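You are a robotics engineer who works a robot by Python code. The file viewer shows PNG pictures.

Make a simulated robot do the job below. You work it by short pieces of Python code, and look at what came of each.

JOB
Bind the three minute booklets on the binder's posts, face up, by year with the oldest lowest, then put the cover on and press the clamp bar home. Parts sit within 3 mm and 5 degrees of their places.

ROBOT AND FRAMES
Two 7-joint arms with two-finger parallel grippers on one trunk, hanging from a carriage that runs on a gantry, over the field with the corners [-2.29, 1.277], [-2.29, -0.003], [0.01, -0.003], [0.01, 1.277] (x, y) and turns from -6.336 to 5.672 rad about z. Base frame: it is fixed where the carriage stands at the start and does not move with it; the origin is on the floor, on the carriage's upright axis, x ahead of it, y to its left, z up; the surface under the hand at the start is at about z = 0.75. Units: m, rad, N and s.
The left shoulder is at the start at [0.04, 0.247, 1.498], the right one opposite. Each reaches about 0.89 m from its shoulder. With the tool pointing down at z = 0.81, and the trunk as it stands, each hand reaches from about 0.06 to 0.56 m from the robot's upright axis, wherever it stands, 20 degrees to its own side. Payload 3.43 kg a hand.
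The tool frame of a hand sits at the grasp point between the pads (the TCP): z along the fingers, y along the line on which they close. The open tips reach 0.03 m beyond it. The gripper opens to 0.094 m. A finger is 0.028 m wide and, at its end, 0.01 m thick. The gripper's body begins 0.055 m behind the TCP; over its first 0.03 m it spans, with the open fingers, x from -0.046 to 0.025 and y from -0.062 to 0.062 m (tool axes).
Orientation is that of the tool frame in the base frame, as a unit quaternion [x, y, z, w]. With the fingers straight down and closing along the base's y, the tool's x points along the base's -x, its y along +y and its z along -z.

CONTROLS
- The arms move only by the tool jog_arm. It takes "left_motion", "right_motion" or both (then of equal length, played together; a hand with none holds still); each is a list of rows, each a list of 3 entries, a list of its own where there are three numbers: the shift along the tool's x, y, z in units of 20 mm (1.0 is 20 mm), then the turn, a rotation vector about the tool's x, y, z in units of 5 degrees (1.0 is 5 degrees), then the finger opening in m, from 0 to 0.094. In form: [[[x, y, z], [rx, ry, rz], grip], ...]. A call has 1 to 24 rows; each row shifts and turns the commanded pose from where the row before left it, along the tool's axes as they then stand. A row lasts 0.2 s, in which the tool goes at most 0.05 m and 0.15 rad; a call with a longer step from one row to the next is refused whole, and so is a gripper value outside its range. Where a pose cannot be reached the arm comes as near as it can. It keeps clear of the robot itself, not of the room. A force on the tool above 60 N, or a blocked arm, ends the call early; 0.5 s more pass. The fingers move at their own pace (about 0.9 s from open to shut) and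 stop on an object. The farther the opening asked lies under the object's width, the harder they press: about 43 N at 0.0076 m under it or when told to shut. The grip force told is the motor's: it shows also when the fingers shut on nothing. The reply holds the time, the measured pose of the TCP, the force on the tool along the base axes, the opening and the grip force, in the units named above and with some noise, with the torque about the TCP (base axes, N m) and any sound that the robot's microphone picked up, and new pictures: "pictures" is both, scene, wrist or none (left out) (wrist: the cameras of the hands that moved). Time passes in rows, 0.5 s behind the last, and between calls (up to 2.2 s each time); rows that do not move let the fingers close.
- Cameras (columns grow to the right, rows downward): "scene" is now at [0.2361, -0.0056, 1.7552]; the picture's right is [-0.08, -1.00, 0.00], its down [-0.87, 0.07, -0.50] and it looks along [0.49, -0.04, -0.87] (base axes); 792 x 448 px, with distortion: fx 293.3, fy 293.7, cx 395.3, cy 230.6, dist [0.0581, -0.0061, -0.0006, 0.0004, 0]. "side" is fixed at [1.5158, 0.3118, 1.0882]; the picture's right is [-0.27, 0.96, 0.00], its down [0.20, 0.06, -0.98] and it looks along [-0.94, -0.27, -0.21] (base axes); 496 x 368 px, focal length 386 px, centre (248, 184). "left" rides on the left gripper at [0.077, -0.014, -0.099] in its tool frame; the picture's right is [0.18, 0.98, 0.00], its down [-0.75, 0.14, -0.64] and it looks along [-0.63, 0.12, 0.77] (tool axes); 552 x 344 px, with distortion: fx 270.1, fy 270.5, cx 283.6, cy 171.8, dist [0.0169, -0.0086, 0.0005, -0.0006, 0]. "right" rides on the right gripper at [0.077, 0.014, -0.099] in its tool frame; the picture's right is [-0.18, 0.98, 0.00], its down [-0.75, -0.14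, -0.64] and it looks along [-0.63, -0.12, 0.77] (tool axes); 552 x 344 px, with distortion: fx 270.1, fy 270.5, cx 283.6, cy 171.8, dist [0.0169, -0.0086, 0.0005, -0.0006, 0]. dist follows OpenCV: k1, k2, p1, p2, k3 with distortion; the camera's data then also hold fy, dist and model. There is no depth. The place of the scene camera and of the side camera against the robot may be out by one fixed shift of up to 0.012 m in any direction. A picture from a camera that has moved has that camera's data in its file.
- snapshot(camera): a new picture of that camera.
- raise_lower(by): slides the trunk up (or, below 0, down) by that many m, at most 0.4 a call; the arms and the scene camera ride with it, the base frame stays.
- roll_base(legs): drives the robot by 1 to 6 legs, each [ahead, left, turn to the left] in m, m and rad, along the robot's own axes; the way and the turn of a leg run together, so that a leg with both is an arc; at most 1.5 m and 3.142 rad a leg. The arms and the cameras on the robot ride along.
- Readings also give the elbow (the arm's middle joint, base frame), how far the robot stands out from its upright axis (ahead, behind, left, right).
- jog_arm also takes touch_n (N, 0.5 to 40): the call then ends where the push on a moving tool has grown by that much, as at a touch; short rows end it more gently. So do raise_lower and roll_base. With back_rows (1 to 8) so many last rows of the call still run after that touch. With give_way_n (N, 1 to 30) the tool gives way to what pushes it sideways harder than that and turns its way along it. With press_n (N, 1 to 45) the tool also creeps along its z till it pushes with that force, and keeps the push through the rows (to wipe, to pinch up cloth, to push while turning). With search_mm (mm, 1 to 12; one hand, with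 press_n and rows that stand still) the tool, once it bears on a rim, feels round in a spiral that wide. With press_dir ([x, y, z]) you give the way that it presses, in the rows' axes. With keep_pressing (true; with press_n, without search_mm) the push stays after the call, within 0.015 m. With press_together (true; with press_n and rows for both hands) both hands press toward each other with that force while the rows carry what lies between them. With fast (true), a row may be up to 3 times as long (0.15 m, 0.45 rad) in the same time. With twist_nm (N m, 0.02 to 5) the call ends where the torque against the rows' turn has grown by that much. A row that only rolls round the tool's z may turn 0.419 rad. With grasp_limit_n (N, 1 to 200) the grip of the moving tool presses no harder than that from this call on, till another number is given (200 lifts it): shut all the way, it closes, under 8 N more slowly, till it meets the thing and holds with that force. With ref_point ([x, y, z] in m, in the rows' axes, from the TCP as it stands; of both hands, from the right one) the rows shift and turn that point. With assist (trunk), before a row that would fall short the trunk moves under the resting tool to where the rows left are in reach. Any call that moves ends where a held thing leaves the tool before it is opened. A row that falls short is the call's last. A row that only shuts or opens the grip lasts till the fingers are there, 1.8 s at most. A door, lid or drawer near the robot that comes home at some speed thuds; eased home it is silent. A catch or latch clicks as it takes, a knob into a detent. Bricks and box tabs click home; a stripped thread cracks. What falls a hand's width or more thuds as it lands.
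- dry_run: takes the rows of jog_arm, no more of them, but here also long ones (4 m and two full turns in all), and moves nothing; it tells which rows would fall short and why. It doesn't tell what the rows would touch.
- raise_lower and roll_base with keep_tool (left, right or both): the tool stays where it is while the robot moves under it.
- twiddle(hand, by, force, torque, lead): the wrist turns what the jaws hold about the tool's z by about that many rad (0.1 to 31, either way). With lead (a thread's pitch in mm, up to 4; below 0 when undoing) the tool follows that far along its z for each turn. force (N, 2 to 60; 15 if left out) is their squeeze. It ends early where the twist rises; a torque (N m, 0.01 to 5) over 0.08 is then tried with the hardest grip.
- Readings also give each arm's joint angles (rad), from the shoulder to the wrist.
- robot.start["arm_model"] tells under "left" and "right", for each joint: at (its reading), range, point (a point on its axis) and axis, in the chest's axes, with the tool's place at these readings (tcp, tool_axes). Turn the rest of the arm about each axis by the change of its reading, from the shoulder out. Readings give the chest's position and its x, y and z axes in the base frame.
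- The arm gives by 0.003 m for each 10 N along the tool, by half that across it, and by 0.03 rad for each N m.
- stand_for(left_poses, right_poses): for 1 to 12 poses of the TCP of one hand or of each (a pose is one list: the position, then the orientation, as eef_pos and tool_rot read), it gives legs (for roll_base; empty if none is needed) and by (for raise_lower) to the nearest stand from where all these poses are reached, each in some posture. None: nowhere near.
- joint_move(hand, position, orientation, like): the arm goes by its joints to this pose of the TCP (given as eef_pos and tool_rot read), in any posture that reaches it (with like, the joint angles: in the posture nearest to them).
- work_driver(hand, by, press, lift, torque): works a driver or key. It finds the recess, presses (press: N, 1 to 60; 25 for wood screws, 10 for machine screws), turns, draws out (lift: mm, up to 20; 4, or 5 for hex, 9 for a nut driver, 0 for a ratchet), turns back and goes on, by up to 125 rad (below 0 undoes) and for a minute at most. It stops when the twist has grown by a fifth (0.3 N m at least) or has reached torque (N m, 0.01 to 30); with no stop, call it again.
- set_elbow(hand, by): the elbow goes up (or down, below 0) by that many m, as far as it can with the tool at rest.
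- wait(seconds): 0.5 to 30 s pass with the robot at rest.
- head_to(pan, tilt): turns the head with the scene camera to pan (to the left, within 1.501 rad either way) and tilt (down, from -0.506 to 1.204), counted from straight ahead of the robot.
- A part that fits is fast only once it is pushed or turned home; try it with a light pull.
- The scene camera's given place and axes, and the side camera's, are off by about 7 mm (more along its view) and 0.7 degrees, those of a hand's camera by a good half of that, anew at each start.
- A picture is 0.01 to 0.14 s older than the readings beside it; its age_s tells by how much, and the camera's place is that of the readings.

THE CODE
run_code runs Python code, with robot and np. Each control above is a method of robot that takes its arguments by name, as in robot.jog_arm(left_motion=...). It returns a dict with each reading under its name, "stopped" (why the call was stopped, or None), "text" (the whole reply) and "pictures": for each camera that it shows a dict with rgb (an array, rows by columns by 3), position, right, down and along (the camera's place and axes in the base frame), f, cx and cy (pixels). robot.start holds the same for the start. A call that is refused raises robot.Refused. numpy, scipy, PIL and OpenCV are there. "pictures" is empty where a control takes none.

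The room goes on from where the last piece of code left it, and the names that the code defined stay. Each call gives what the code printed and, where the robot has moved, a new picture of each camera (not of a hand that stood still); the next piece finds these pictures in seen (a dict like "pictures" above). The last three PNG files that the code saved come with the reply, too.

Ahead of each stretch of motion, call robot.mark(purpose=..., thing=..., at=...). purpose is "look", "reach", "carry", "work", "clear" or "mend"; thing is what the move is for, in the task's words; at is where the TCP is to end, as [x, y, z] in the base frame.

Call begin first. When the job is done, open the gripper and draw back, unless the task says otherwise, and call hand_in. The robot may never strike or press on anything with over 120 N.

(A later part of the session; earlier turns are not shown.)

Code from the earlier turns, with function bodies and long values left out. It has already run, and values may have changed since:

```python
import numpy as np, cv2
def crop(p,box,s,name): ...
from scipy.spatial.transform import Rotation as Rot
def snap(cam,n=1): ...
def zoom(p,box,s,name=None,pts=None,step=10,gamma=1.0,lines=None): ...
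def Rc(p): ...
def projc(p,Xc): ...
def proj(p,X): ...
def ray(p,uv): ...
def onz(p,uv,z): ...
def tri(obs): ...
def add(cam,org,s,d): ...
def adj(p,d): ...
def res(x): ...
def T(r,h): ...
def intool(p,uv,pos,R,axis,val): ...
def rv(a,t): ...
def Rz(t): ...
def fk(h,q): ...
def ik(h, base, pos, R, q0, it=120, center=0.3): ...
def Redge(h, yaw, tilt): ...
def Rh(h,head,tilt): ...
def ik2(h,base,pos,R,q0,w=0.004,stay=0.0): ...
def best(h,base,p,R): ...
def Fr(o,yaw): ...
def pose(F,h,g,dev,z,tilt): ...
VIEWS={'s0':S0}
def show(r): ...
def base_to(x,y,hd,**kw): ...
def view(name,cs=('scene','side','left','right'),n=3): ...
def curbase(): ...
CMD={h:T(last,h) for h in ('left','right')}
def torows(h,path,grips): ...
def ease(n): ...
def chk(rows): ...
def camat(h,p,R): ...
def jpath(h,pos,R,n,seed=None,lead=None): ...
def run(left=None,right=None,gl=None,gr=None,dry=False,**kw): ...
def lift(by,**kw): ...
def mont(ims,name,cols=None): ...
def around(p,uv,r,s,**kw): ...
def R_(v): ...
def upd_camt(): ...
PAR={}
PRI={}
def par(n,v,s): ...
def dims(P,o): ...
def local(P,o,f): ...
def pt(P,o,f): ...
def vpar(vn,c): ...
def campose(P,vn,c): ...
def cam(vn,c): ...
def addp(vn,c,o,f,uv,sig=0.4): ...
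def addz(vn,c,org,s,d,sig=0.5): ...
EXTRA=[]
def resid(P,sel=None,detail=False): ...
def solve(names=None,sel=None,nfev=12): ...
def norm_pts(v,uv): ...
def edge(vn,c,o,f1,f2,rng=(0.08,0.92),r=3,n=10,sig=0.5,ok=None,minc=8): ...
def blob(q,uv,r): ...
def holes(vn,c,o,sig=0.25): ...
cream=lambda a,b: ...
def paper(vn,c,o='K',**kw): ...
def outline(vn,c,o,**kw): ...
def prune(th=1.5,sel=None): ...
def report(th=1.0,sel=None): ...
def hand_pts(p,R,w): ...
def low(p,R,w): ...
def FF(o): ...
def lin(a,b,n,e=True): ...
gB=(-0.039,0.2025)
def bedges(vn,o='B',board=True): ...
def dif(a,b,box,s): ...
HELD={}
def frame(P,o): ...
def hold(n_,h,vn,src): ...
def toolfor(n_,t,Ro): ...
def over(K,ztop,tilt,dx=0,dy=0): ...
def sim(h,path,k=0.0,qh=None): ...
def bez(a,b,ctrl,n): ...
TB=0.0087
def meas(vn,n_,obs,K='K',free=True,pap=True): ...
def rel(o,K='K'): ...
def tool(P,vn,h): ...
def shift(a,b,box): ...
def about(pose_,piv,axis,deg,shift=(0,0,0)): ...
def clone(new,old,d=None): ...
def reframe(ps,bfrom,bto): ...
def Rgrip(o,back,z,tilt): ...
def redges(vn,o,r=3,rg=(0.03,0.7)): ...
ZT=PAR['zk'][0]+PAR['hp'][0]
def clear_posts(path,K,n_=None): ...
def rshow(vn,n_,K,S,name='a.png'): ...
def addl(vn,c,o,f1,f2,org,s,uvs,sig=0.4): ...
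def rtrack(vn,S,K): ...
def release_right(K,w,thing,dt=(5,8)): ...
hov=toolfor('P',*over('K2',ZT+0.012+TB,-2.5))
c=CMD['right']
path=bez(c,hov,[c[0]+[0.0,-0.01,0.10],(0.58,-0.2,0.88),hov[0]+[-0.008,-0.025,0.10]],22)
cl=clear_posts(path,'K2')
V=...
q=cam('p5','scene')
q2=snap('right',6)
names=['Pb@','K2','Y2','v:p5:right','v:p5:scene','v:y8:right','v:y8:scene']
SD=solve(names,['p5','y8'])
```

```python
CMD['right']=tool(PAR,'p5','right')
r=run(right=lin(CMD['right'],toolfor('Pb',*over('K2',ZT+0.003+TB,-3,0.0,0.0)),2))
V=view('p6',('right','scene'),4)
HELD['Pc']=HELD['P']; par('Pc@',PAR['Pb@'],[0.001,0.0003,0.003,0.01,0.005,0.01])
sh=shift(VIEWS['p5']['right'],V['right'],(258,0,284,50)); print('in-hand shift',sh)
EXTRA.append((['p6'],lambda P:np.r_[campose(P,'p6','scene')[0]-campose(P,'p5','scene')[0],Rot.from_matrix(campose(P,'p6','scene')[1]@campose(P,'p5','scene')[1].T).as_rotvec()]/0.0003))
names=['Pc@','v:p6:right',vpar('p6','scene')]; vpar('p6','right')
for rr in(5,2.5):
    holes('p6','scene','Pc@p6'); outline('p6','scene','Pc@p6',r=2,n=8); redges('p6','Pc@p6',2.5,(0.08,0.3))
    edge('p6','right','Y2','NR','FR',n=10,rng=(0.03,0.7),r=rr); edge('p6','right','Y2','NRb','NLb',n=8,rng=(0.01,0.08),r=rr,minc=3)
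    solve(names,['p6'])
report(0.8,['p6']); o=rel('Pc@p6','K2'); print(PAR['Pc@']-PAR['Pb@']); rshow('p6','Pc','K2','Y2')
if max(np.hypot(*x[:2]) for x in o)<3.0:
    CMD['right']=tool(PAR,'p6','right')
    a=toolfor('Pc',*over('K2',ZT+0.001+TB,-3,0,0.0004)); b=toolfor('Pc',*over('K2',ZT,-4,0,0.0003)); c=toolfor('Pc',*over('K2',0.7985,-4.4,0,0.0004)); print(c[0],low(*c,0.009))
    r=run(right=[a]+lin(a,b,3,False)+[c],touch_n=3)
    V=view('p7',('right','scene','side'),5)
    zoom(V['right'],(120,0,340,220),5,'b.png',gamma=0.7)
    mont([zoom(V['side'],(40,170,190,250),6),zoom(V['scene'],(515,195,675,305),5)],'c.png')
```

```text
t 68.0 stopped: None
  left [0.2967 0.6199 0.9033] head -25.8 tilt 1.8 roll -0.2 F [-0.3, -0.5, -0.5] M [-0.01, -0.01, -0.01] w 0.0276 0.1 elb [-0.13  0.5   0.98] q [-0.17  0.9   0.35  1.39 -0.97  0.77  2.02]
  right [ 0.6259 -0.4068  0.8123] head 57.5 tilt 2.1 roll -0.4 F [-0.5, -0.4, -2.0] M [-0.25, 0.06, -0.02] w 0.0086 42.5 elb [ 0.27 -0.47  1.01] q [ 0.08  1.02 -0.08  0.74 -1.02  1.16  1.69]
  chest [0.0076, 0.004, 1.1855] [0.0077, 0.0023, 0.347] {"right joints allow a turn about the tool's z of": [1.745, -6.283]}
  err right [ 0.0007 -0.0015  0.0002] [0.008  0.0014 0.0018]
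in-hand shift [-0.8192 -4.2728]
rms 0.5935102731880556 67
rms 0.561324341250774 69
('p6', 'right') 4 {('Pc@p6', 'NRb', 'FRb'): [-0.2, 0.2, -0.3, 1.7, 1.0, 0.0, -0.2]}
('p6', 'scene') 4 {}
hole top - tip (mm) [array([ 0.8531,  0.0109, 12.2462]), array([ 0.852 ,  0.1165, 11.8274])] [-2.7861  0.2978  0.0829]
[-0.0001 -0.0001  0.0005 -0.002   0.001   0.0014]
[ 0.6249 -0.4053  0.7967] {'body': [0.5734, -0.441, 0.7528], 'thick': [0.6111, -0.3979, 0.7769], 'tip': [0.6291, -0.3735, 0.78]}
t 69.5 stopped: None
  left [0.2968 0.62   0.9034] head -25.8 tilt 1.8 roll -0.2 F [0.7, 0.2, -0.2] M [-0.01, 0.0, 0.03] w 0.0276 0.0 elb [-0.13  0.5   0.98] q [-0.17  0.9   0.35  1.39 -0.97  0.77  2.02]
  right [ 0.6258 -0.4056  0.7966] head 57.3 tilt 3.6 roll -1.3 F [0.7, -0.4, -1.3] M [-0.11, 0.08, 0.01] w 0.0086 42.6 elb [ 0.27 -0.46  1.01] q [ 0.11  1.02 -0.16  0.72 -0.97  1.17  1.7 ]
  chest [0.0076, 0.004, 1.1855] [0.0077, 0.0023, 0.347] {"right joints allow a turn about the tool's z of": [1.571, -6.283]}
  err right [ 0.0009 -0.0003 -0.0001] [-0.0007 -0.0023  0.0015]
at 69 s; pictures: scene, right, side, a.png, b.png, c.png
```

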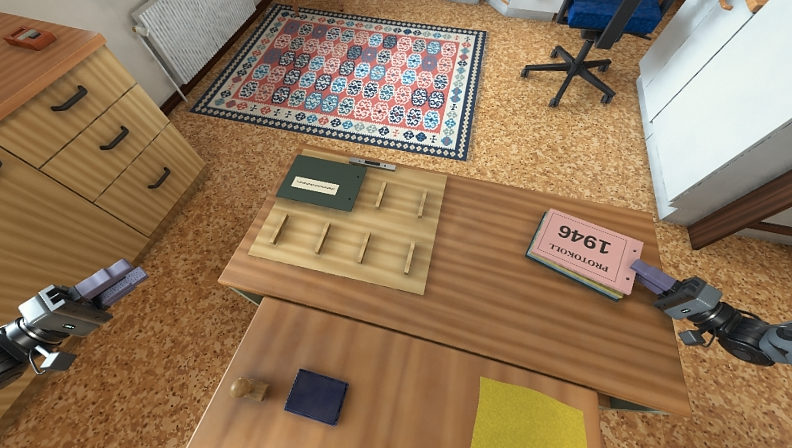

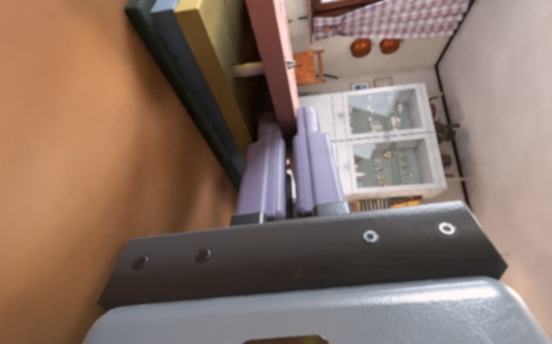

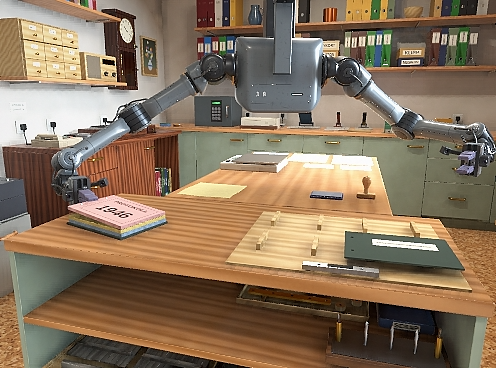

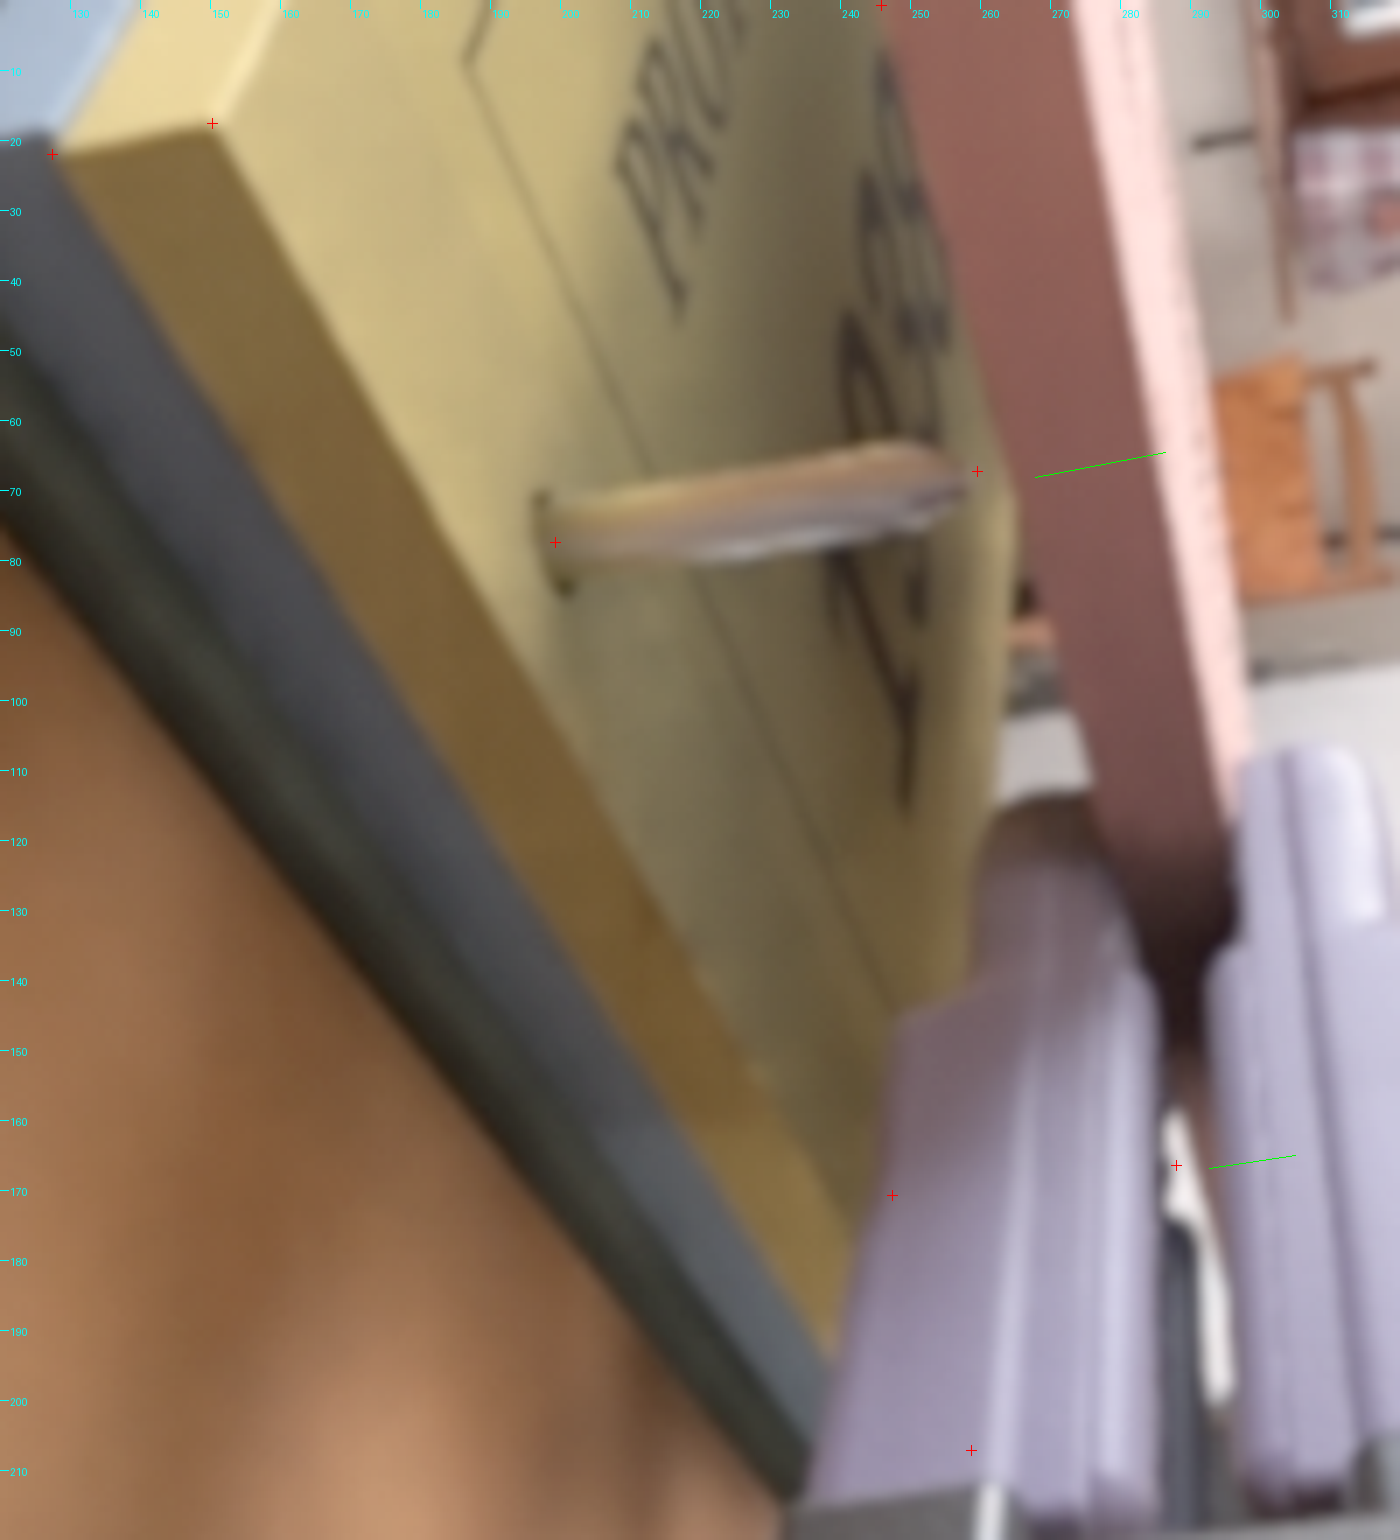

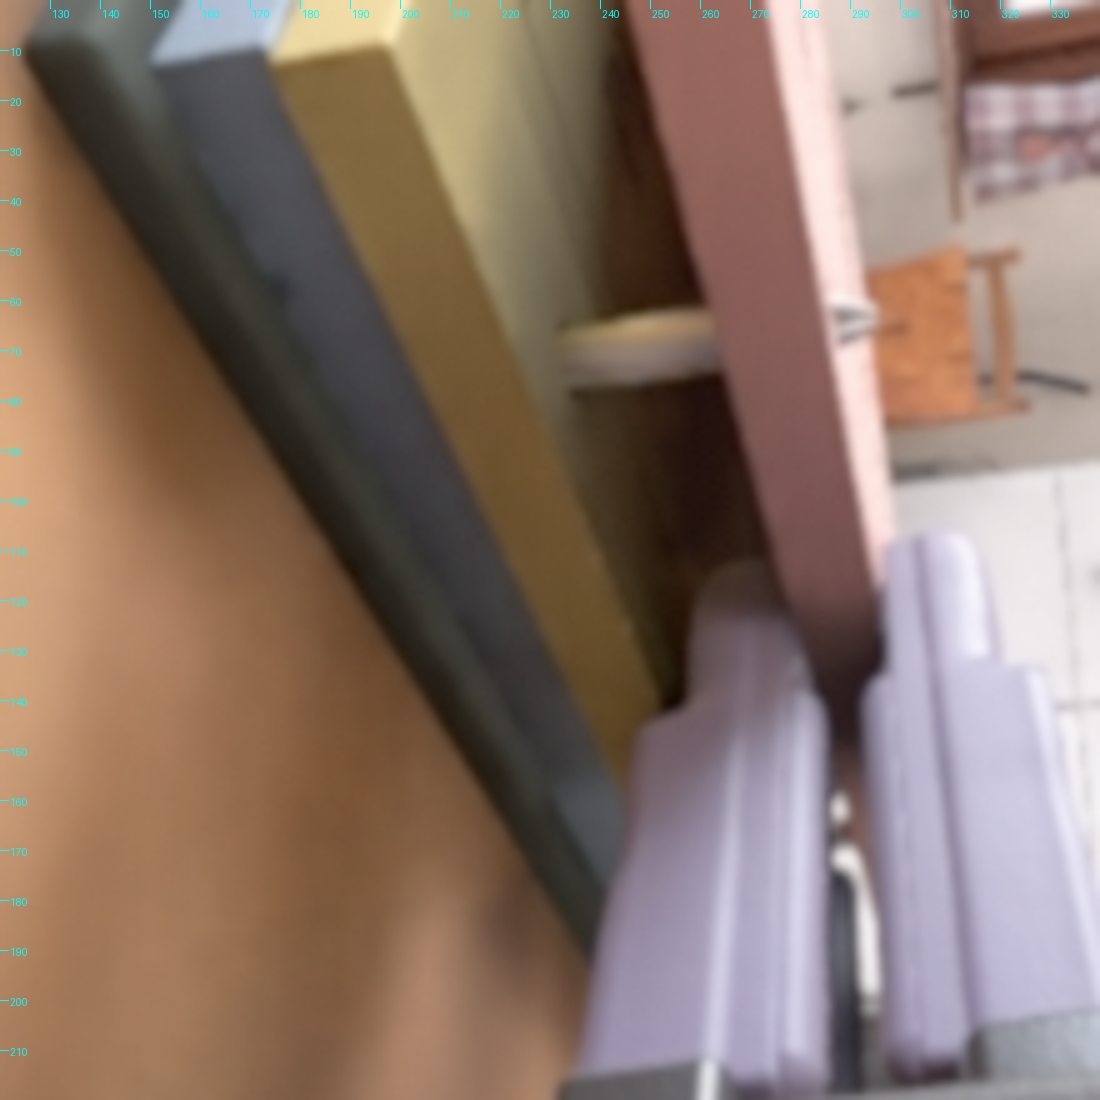

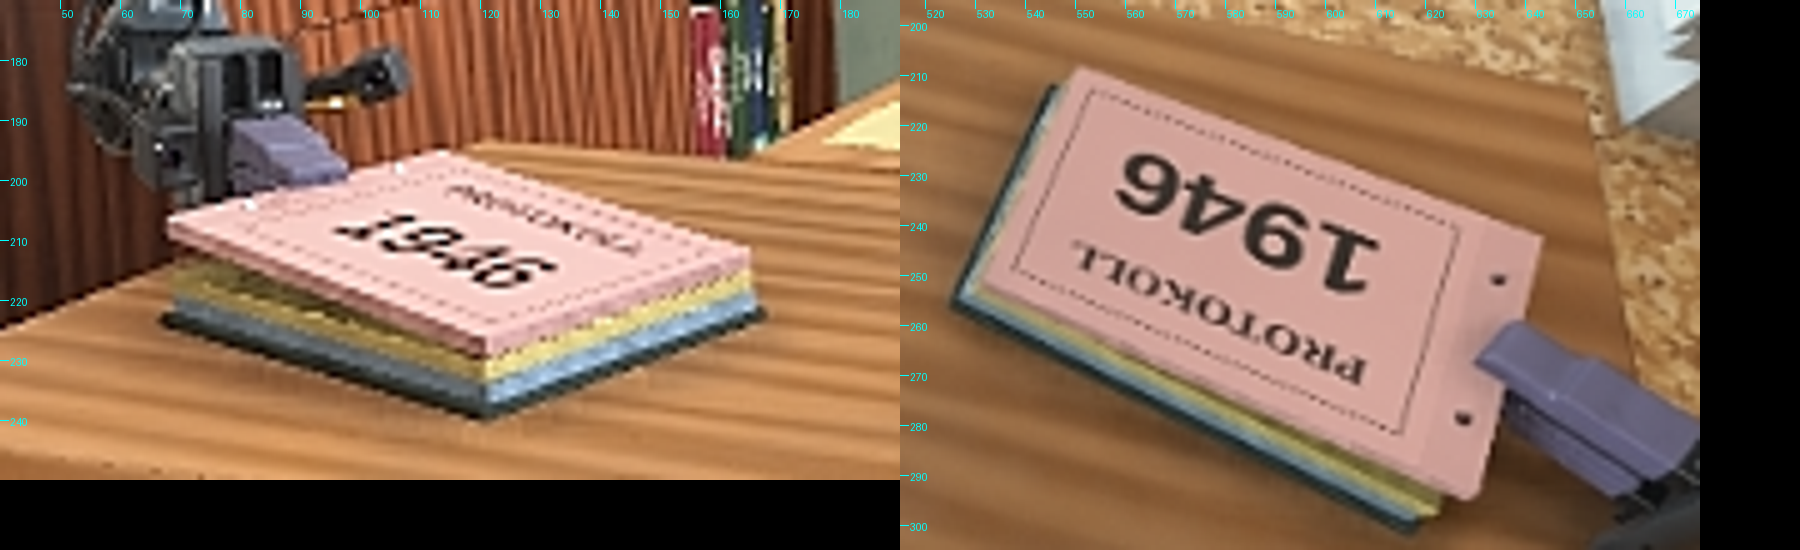

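```python
r=release_right('K2',0.017,'the 1946 minute booklet')
V=view('p8',('right','scene','side'),6)
zoom(V['right'],(100,0,340,240),5,'a.png',gamma=0.7)
mont([zoom(V['side'],(40,170,190,250),6),zoom(V['scene'],(515,195,675,305),5)],'b.png')
q=cam('p8','scene'); zoom(q,(235,140,460,305),6,'c.png',pts=[proj(q,pt(PAR,o,f)) for o in('D1','C1') for f in('NR','NL','FR','FL')]+[proj(q,pt(PAR,'bar',f)) for f in('hN','hF')])
```

```text
{'body': [0.5701, -0.4523, 0.7595], 'thick': [0.6082, -0.408, 0.7751], 'tip': [0.6262, -0.3834, 0.7757]} {'body': [0.5613, -0.4818, 0.7636], 'thick': [0.5996, -0.4367, 0.7764], 'tip': [0.6176, -0.4122, 0.7755]}
t 72.1 stopped: None
  left [0.2969 0.6199 0.9033] head -25.8 tilt 1.8 roll -0.2 F [0.1, 0.6, 0.1] M [-0.04, -0.01, 0.02] w 0.0276 0.1 elb [-0.13  0.5   0.98] q [-0.17  0.9   0.35  1.39 -0.97  0.77  2.02]
  right [ 0.6128 -0.44    0.8006] head 57.0 tilt 11.2 roll -3.3 F [-0.2, -1.1, -0.2] M [-0.01, 0.03, 0.0] w 0.0169 0.1 elb [ 0.27 -0.48  1.03] q [ 0.04  1.09 -0.11  0.74 -1.02  1.1   1.66]
  chest [0.0077, 0.0039, 1.1855] [0.0077, 0.0023, 0.347] {"right joints allow a turn about the tool's z of": [1.745, -6.283]}
  err right [-0.0016  0.0007  0.0003] [ 0.0023  0.0005 -0.0002]
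at 72 s; pictures: scene, right, side, a.png, b.png, c.png
```

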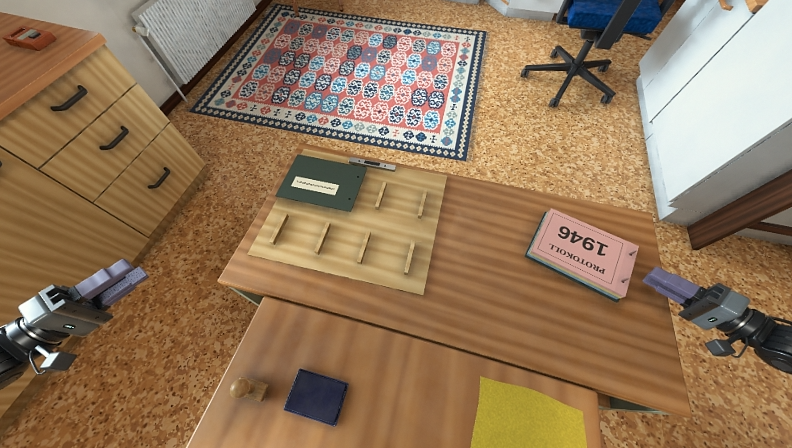

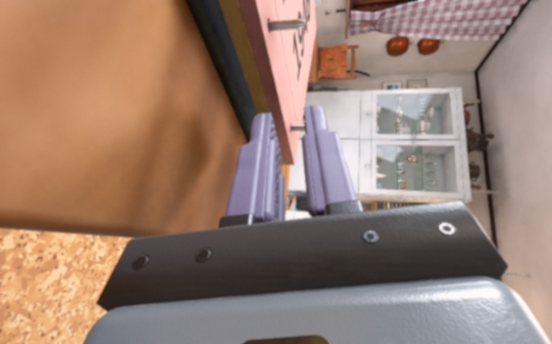

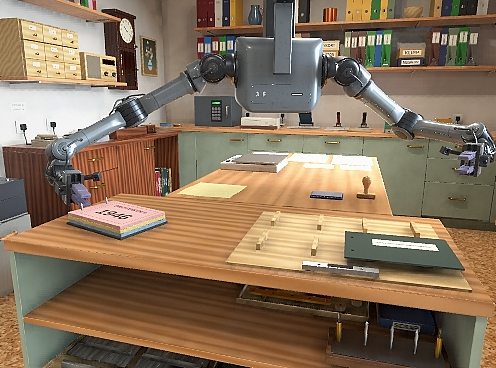

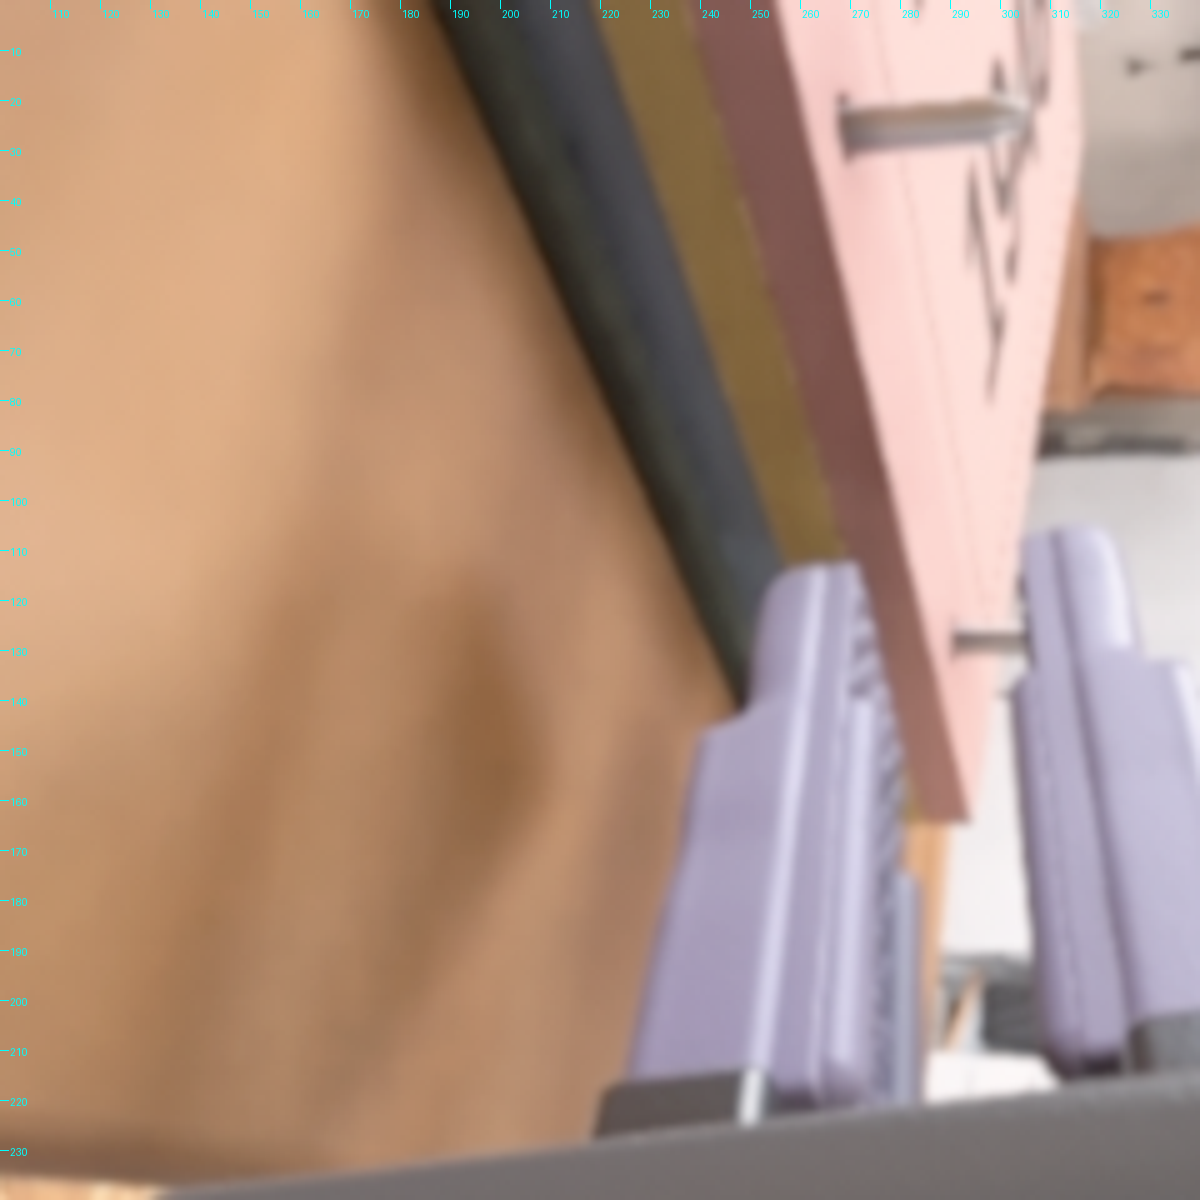

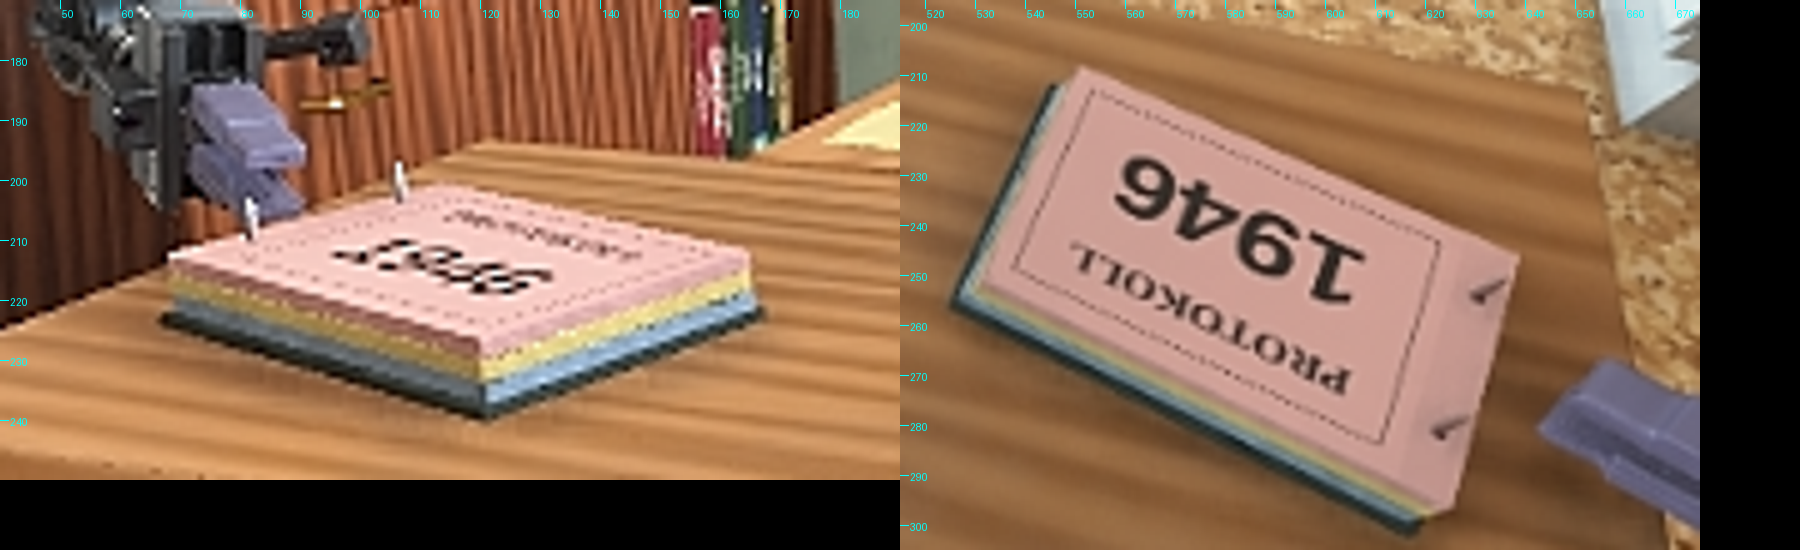

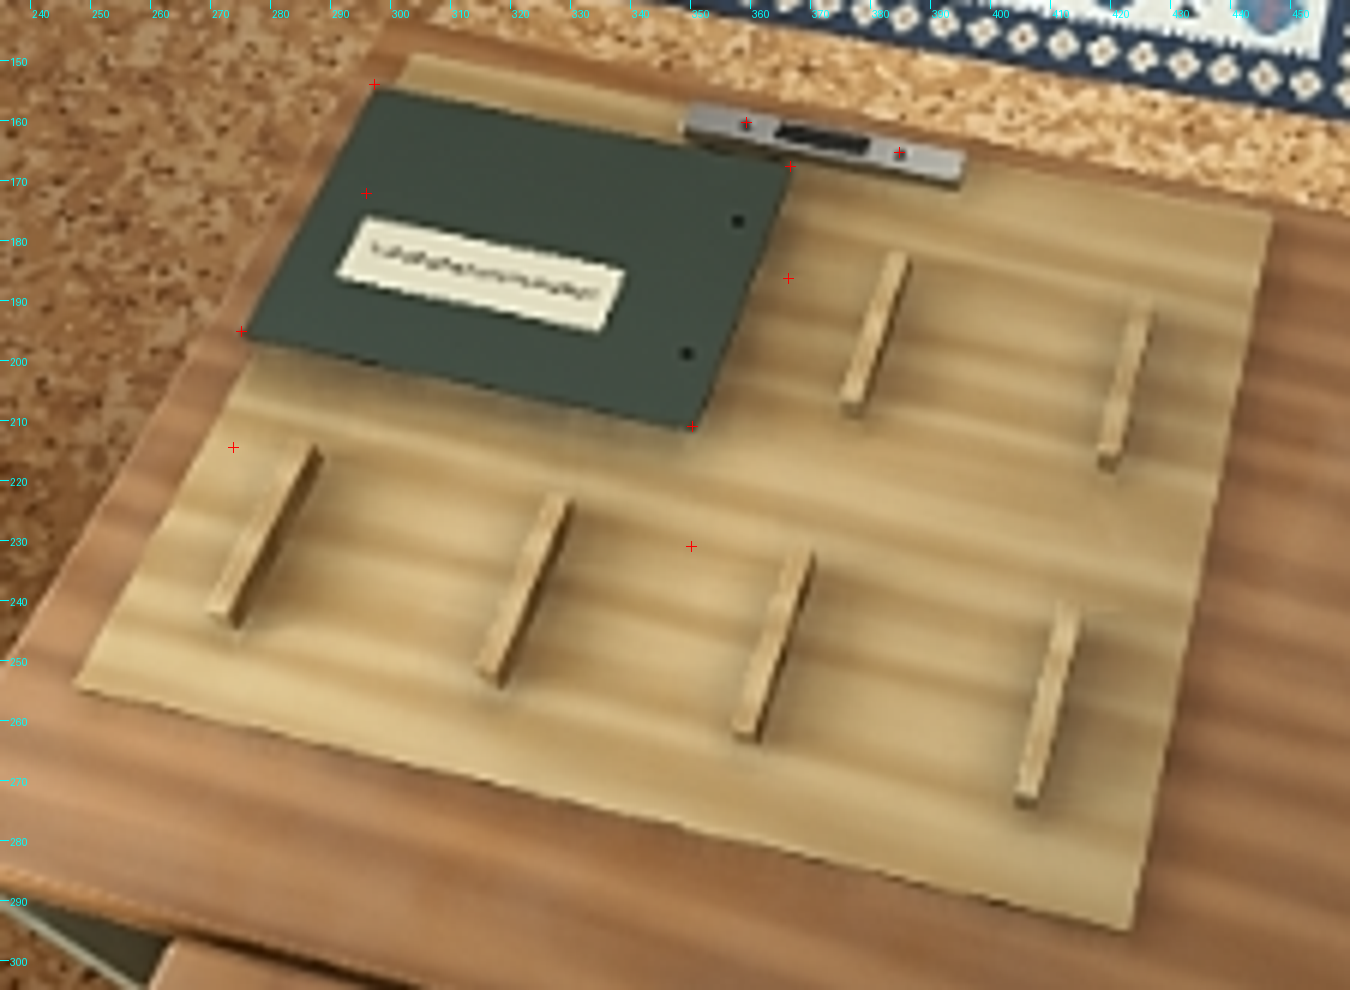

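```python
clone('K3','K2'); par('P3',np.r_[PAR['K2'][:2],PAR['zk'][0]+3*TB+0.0005,0,0,PAR['K2'][2]],[.01,.01,.001,.001,.001,.02])
addz('p8','right',(100,0),5,{'K3.tN':(1036,112),'P3.hN':(846,128),'P3.hF':(954,641),'P3.FR':(972,823)},0.6)
addl('p8','right','K3','hN','tN',(100,0),5,[(880,128),(960,120)]); addl('p8','right','K3','hF','tF',(100,0),5,[(970,641),(1015,642)])
def still(vn,ref,c='scene',s=0.0003): EXTRA.append(([vn],lambda P:np.r_[campose(P,vn,c)[0]-campose(P,ref,c)[0],Rot.from_matrix(campose(P,vn,c)[1]@campose(P,ref,c)[1].T).as_rotvec()]/s))
still('p8','p5')
names=['K3','P3','v:p8:right',vpar('p8','scene')]; solve(names,['p8']); outline('p8','scene','P3',r=2,n=8); redges('p8','P3',3,(0.15,0.55))
SD=solve(names,['p8']); report(0.8,['p8']); print(PAR['K3'],SD['K3'],PAR['P3'])
print('board still',shift(VIEWS['y5']['scene'],VIEWS['p8']['scene'],(270,150,400,200)))
q=cam('s9','scene'); print([onz(q,uv,0) for uv in((680,230),(690,295),(740,355))],onz(q,(792,260),0.6))
for y,hd in((0.3,-50),(0.4,-50),(0.5,-50),(0.35,-58),(0.45,-58),(0.55,-58)):
    for back in(0.26,0.205):
        q,e,mg,pts=best('left',(0.006,y,1.186,np.radians(hd)),*pose(FF('C1'),'left',(-0.039-(back-0.205)*0.36,back),20,0.785,1)); print(y,hd,q.round(2),round(e,4),round(mg,2),pts[3].round(2))
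def Rdown(yaw): return Rz(np.radians(yaw))@np.diag([-1.,1,-1])
for hd in(-50,-58,-65):
    b=(0.006,0.003,1.186,np.radians(hd))
    q,e,mg,pts=best('left',b,*pose(FF('K3'),'left',gB,20,0.80,2)); print(hd,'cover',q.round(2),round(e,4),round(mg,2),pts[3].round(2),pts[4].round(2))
    for yw in(-90,90):
        for nm,p,y0 in(('pick',(0.809,0.30,0.786),1.5),('place',(0.64,-0.379,0.84),-16.6)):
            for sd in([0.8,0.3,0,0.8,0,-1.6,0],[0.3,0.8,0,0.8,-1,-0.8,2],[0.3,0.8,1,0.8,-1,-1.5,1]):
                q,e,mg,pts=ik2('left',b,p,Rdown(yw+y0),sd)
                if e<0.003: print(hd,yw,nm,q.round(2),round(e,4),round(mg,2),pts[3].round(2)); break
```

```text
rms 0.43675760379649886 39
rms 0.4130902840975256 70
('p8', 'right') 8 {('P3', 'FR'): [0.2, 0.8]}
('p8', 'scene') 2 {}
[ 0.641  -0.3786 -0.3081] [0.002  0.0017 0.018 ] [ 0.6401 -0.3788  0.7826  0.      0.     -0.2947]
board still [-0.0205  0.0042]
[array([ 0.3399, -1.8248,  0.    ]), array([ 0.0615, -1.5682,  0.    ]), array([-0.2071, -1.5276,  0.    ])] [ 0.0974 -1.2949  0.6   ]
0.3 -50 [-0.77  0.79  0.68  0.95 -1.01  1.27  1.6 ] 0.0 0.38 [0.33 0.7  1.01]
0.3 -50 [-0.68  0.72  0.72  1.07 -0.98  1.08  1.69] 0.0 0.48 [0.32 0.68 0.98]
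0.4 -50 [-0.66  0.57  0.79  1.27 -0.98  0.9   1.72] 0.0 0.49 [0.28 0.77 0.96]
0.4 -50 [-0.55  0.55  0.74  1.32 -0.92  0.78  1.78] 0.0 0.54 [0.29 0.75 0.94]
0.5 -50 [-0.52  0.44  0.74  1.46 -0.91  0.65  1.79] 0.0 0.55 [0.26 0.83 0.92]
0.5 -50 [-0.4   0.44  0.65  1.45 -0.86  0.55  1.81] 0.0 0.61 [0.28 0.8  0.9 ]
0.35 -58 [-0.85  0.59  0.88  1.07 -1.06  1.15  1.6 ] 0.0 0.3 [0.31 0.72 0.99]
0.35 -58 [-0.74  0.54  0.91  1.18 -1.02  0.98  1.68] 0.0 0.41 [0.31 0.7  0.97]
0.45 -58 [-0.7   0.41  0.95  1.36 -1.01  0.82  1.71] 0.0 0.46 [0.27 0.78 0.94]
0.45 -58 [-0.59  0.4   0.9   1.4  -0.95  0.7   1.76] 0.0 0.51 [0.29 0.76 0.92]
0.55 -58 [-0.55  0.3   0.88  1.53 -0.93  0.59  1.77] 0.0 0.53 [0.26 0.84 0.91]
0.55 -58 [-0.44  0.32  0.8   1.51 -0.87  0.49  1.79] 0.0 0.59 [0.28 0.81 0.89]
-50 cover [ 0.07  0.62  0.1   1.23 -0.81  0.53  1.86] 0.0 0.66 [0.4  0.22 0.91] [0.64 0.08 0.85]
-50 -90 pick [ 0.38  0.85  1.11  0.68 -1.05 -1.6  -0.89] 0.0001 0.41 [0.49 0.24 1.  ]
-50 -90 place [ 1.13  0.07  0.01  0.41 -0.78 -1.54 -0.28] 0.0 0.38 [ 0.44 -0.1   1.07]
-50 90 pick [ 0.57  0.75  0.8   0.68  1.05 -1.6   0.38] 0.0001 0.41 [0.5  0.18 1.  ]
-50 90 place [ 1.1  -0.08 -0.04  0.46  0.73 -1.57  1.51] 0.0 0.32 [ 0.4  -0.13  1.06]
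-58 cover [-0.15  0.61  0.35  1.33 -0.82  0.55  1.87] 0.0 0.65 [0.4  0.22 0.91] [0.64 0.08 0.85]
-58 -90 pick [ 0.17  0.86  1.44  0.74 -1.04 -1.65 -0.97] 0.0001 0.36 [0.49 0.21 0.99]
-58 -90 place [ 0.99  0.17  0.28  0.64 -1.13 -1.73 -0.02] 0.0001 0.28 [ 0.45 -0.12  1.03]
-58 90 pick [ 0.34  0.82  1.04  0.74  1.04 -1.65  0.35] 0.0001 0.36 [0.51 0.17 0.99]
-58 90 place [ 0.99  0.08 -0.13  0.67  1.1  -1.74  1.21] 0.0001 0.27 [ 0.41 -0.14  1.03]
-65 cover [-0.32  0.57  0.56  1.38 -0.84  0.57  1.87] 0.0 0.62 [0.4  0.21 0.91] [0.64 0.08 0.85]
-65 -90 pick [-0.04  0.87  1.7   0.74 -1.04 -1.64 -1.02] 0.0001 0.37 [0.49 0.2  0.99]
-65 -90 place [ 0.69  0.19  0.21  1.17  0.03 -1.88 -1.03] 0.0001 0.13 [ 0.41 -0.11  0.95]
-65 90 pick [ 0.16  0.86  1.29  0.73  1.04 -1.64  0.3 ] 0.0001 0.37 [0.51 0.15 0.99]
-65 90 place [ 0.69  0.21  0.13  1.16  0.23 -1.88  1.96] 0.0001 0.12 [ 0.41 -0.11  0.95]
at 72 s; pictures: none, as the robot has not moved
```

```python
CMD['right']=tool(PAR,'p8','right'); c=CMD['right']
e=(c[0]+[-0.03,0.0,0.13],Rh('right',55,12))
robot.mark(purpose='clear',thing='the 1946 minute booklet',at=e[0].tolist())
r=run(right=lin(c,e,5))
gC=(-0.039,0.2035)
robot.mark(purpose='reach',thing='the cover',at=pose(FF('C1'),'left',gC,20,0.783,1)[0].tolist())
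r=base_to(-0.002,0.33,-23)
V=view('c1',n=6)
for h in CMD: CMD[h]=tool(PAR,'c1',h)
q=cam('c1','left'); zoom(q,(280,0,552,240),5,'a.png',pts=[proj(q,pt(PAR,'C1',f)) for f in('NL','NLb','FL','FLb','hF','FR')]+[proj(q,pt(PAR,'D','FL'))]+[proj(q,pt(PAR,'bar',f)) for f in('hN','hF')],gamma=0.7)
```

```text
t 73.6 stopped: None
  left [0.2968 0.6198 0.9032] head -25.8 tilt 1.8 roll -0.2 F [-0.1, -0.8, 0.2] M [0.02, -0.01, -0.01] w 0.0276 0.1 elb [-0.13  0.5   0.98] q [-0.17  0.9   0.35  1.39 -0.97  0.77  2.02]
  right [ 0.584  -0.4382  0.9314] head 55.1 tilt 12.4 roll -0.2 F [0.5, -0.3, -0.3] M [0.01, 0.02, -0.03] w 0.0169 0.0 elb [ 0.17 -0.51  1.02] q [-0.46  0.96  0.82  1.32 -1.22  0.7   1.96]
  chest [0.0077, 0.0039, 1.1853] [0.0077, 0.0023, 0.347] {"right joints allow a turn about the tool's z of": [1.047, -5.585]}
  err right [0.0011 0.0022 0.001 ] [-0.0072  0.0004  0.0033]
t 76.5 stopped: None
  left [0.6227 0.5925 0.9013] head -67.7 tilt 1.8 roll -0.2 F [0.2, -1.4, -0.1] M [0.0, -0.01, -0.01] w 0.0276 0.0 elb [0.23 0.79 0.98] q [-0.17  0.9   0.35  1.39 -0.97  0.77  2.02]
  right [ 0.1305 -0.3861  0.9325] head 13.3 tilt 12.3 roll -0.2 F [0.6, -0.1, 0.1] M [-0.01, 0.04, 0.01] w 0.0169 0.0 elb [-0.22 -0.16  1.02] q [-0.46  0.97  0.82  1.31 -1.22  0.7   1.96]
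  chest [-0.0029, 0.3279, 1.1848] [-0.0052, 0.3299, -0.387] {}
at 76 s; pictures: scene, right, left, side, a.png
```

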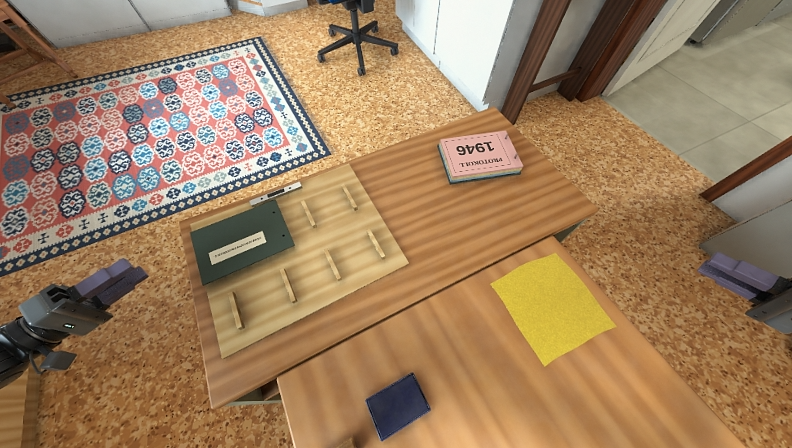

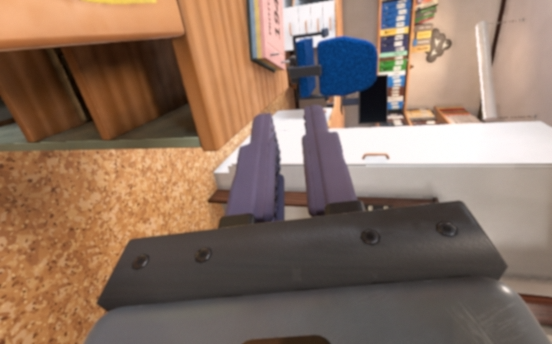

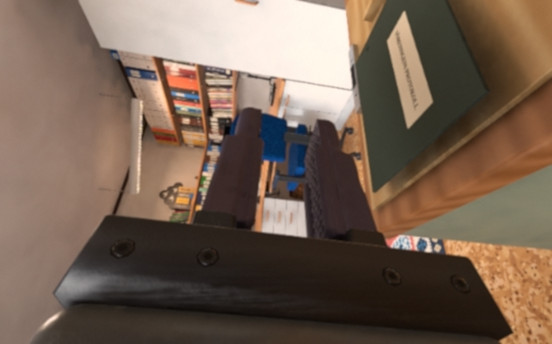

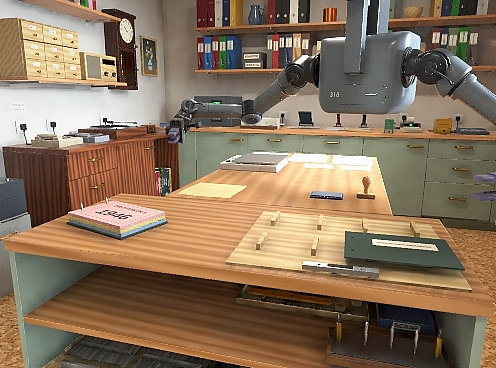

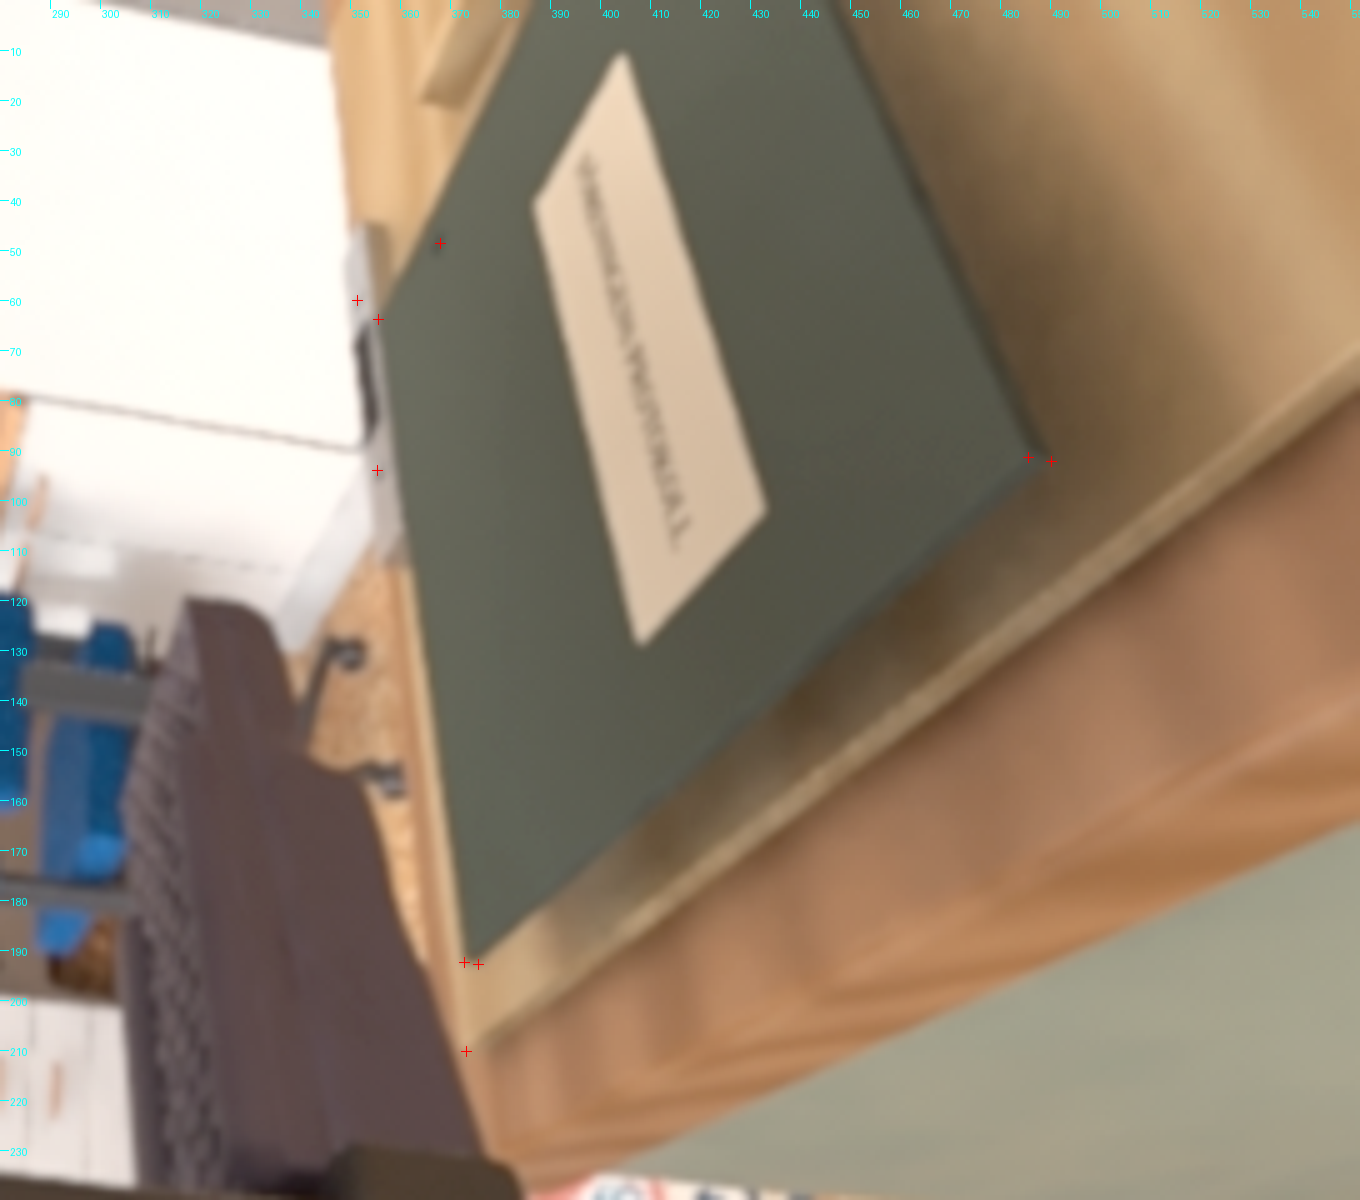

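```python
holes('c1','scene','C1'); outline('c1','scene','C1',r=2,n=8); outline('c1','scene','P3',r=2,n=8); outline('c1','left','C1')
for a,b in(('NLb','NRb'),('NLb','FLb')): edge('c1','left','C1',a,b,rng=(0.03,0.4),r=2.5,minc=3)
solve(['C1','v:c1:left','v:c1:scene'],['c1','y0','s5','s6','h1','h5','p5']); print(PAR['C1'])
CMD['left']=tool(PAR,'c1','left')
gC=(-0.039,0.205)
pg,Rg=pose(FF('C1'),'left',gC,20,0.7846,1.2); dirh=Rg[:,2]*[1,1,0]; print(pg,low(pg,Rg,0.0276))
pre=(pg-0.04*dirh,Rg)
path=bez(CMD['left'],pre,[pre[0]-0.02*dirh+[0,0,0.012]],8)
if run(left=path,dry=True):
    r=run(left=path)
    V=view('c2',('left','side'),6)
    for rr in(3,2):
        pts=edge('c2','left','C1','NLb','NRb',rng=(0.02,0.2),r=rr,minc=2.5,n=6)+edge('c2','left','C1','NLb','FLb',rng=(0.02,0.9),r=rr,minc=2.5,n=8); solve(['v:c2:left'],['c2'])
    p,R=tool(PAR,'c2','left'); print(p-pre[0],R[:,2],low(p,R,0.0276))
    q=cam('c2','left'); zoom(q,(200,0,420,220),6,'a.png',pts=pts+[proj(q,pt(PAR,'C1',f)) for f in('NL','NLb','FL','FLb')],gamma=0.5)
```

```text
rms 0.4267810172842441 578
[0.7023 0.3211 0.0242]
[0.6584 0.5251 0.7846] {'body': [0.6612, 0.5863, 0.7388], 'thick': [0.673, 0.5315, 0.7558], 'tip': [0.6822, 0.5027, 0.7602]}
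max step 0.023392222331559753 0.003071132035539082
every row is in reach
t 78.5 stopped: None
  left [0.6436 0.5623 0.7836] head -68.7 tilt 1.2 roll 0.1 F [-0.3, 0.5, -0.1] M [-0.01, 0.02, -0.01] w 0.0276 0.0 elb [0.29 0.75 0.97] q [ 0.18  0.86 -0.2   0.93 -0.9   0.98  1.78]
  right [ 0.1303 -0.3856  0.9322] head 13.3 tilt 12.3 roll -0.2 F [-0.2, 0.1, 0.0] M [0.0, -0.02, -0.01] w 0.0169 0.0 elb [-0.22 -0.16  1.02] q [-0.46  0.97  0.82  1.31 -1.22  0.7   1.96]
  chest [-0.0031, 0.3284, 1.1848] [-0.0052, 0.3301, -0.387] {"left joints allow a turn about the tool's z of": [6.283, -1.745]}
  err left [-0.0002 -0.     -0.001 ] [-0.0011  0.0016 -0.0007]
rms 0.3902073359873245 18
rms 0.7242282202771994 20
[-0.0008 -0.0003 -0.0007] [ 0.3642 -0.9311 -0.021 ] {'body': [0.6458, 0.6232, 0.7381], 'thick': [0.6576, 0.5684, 0.7551], 'tip': [0.6667, 0.5396, 0.7595]}
at 78 s; pictures: scene, left, side, a.png
```

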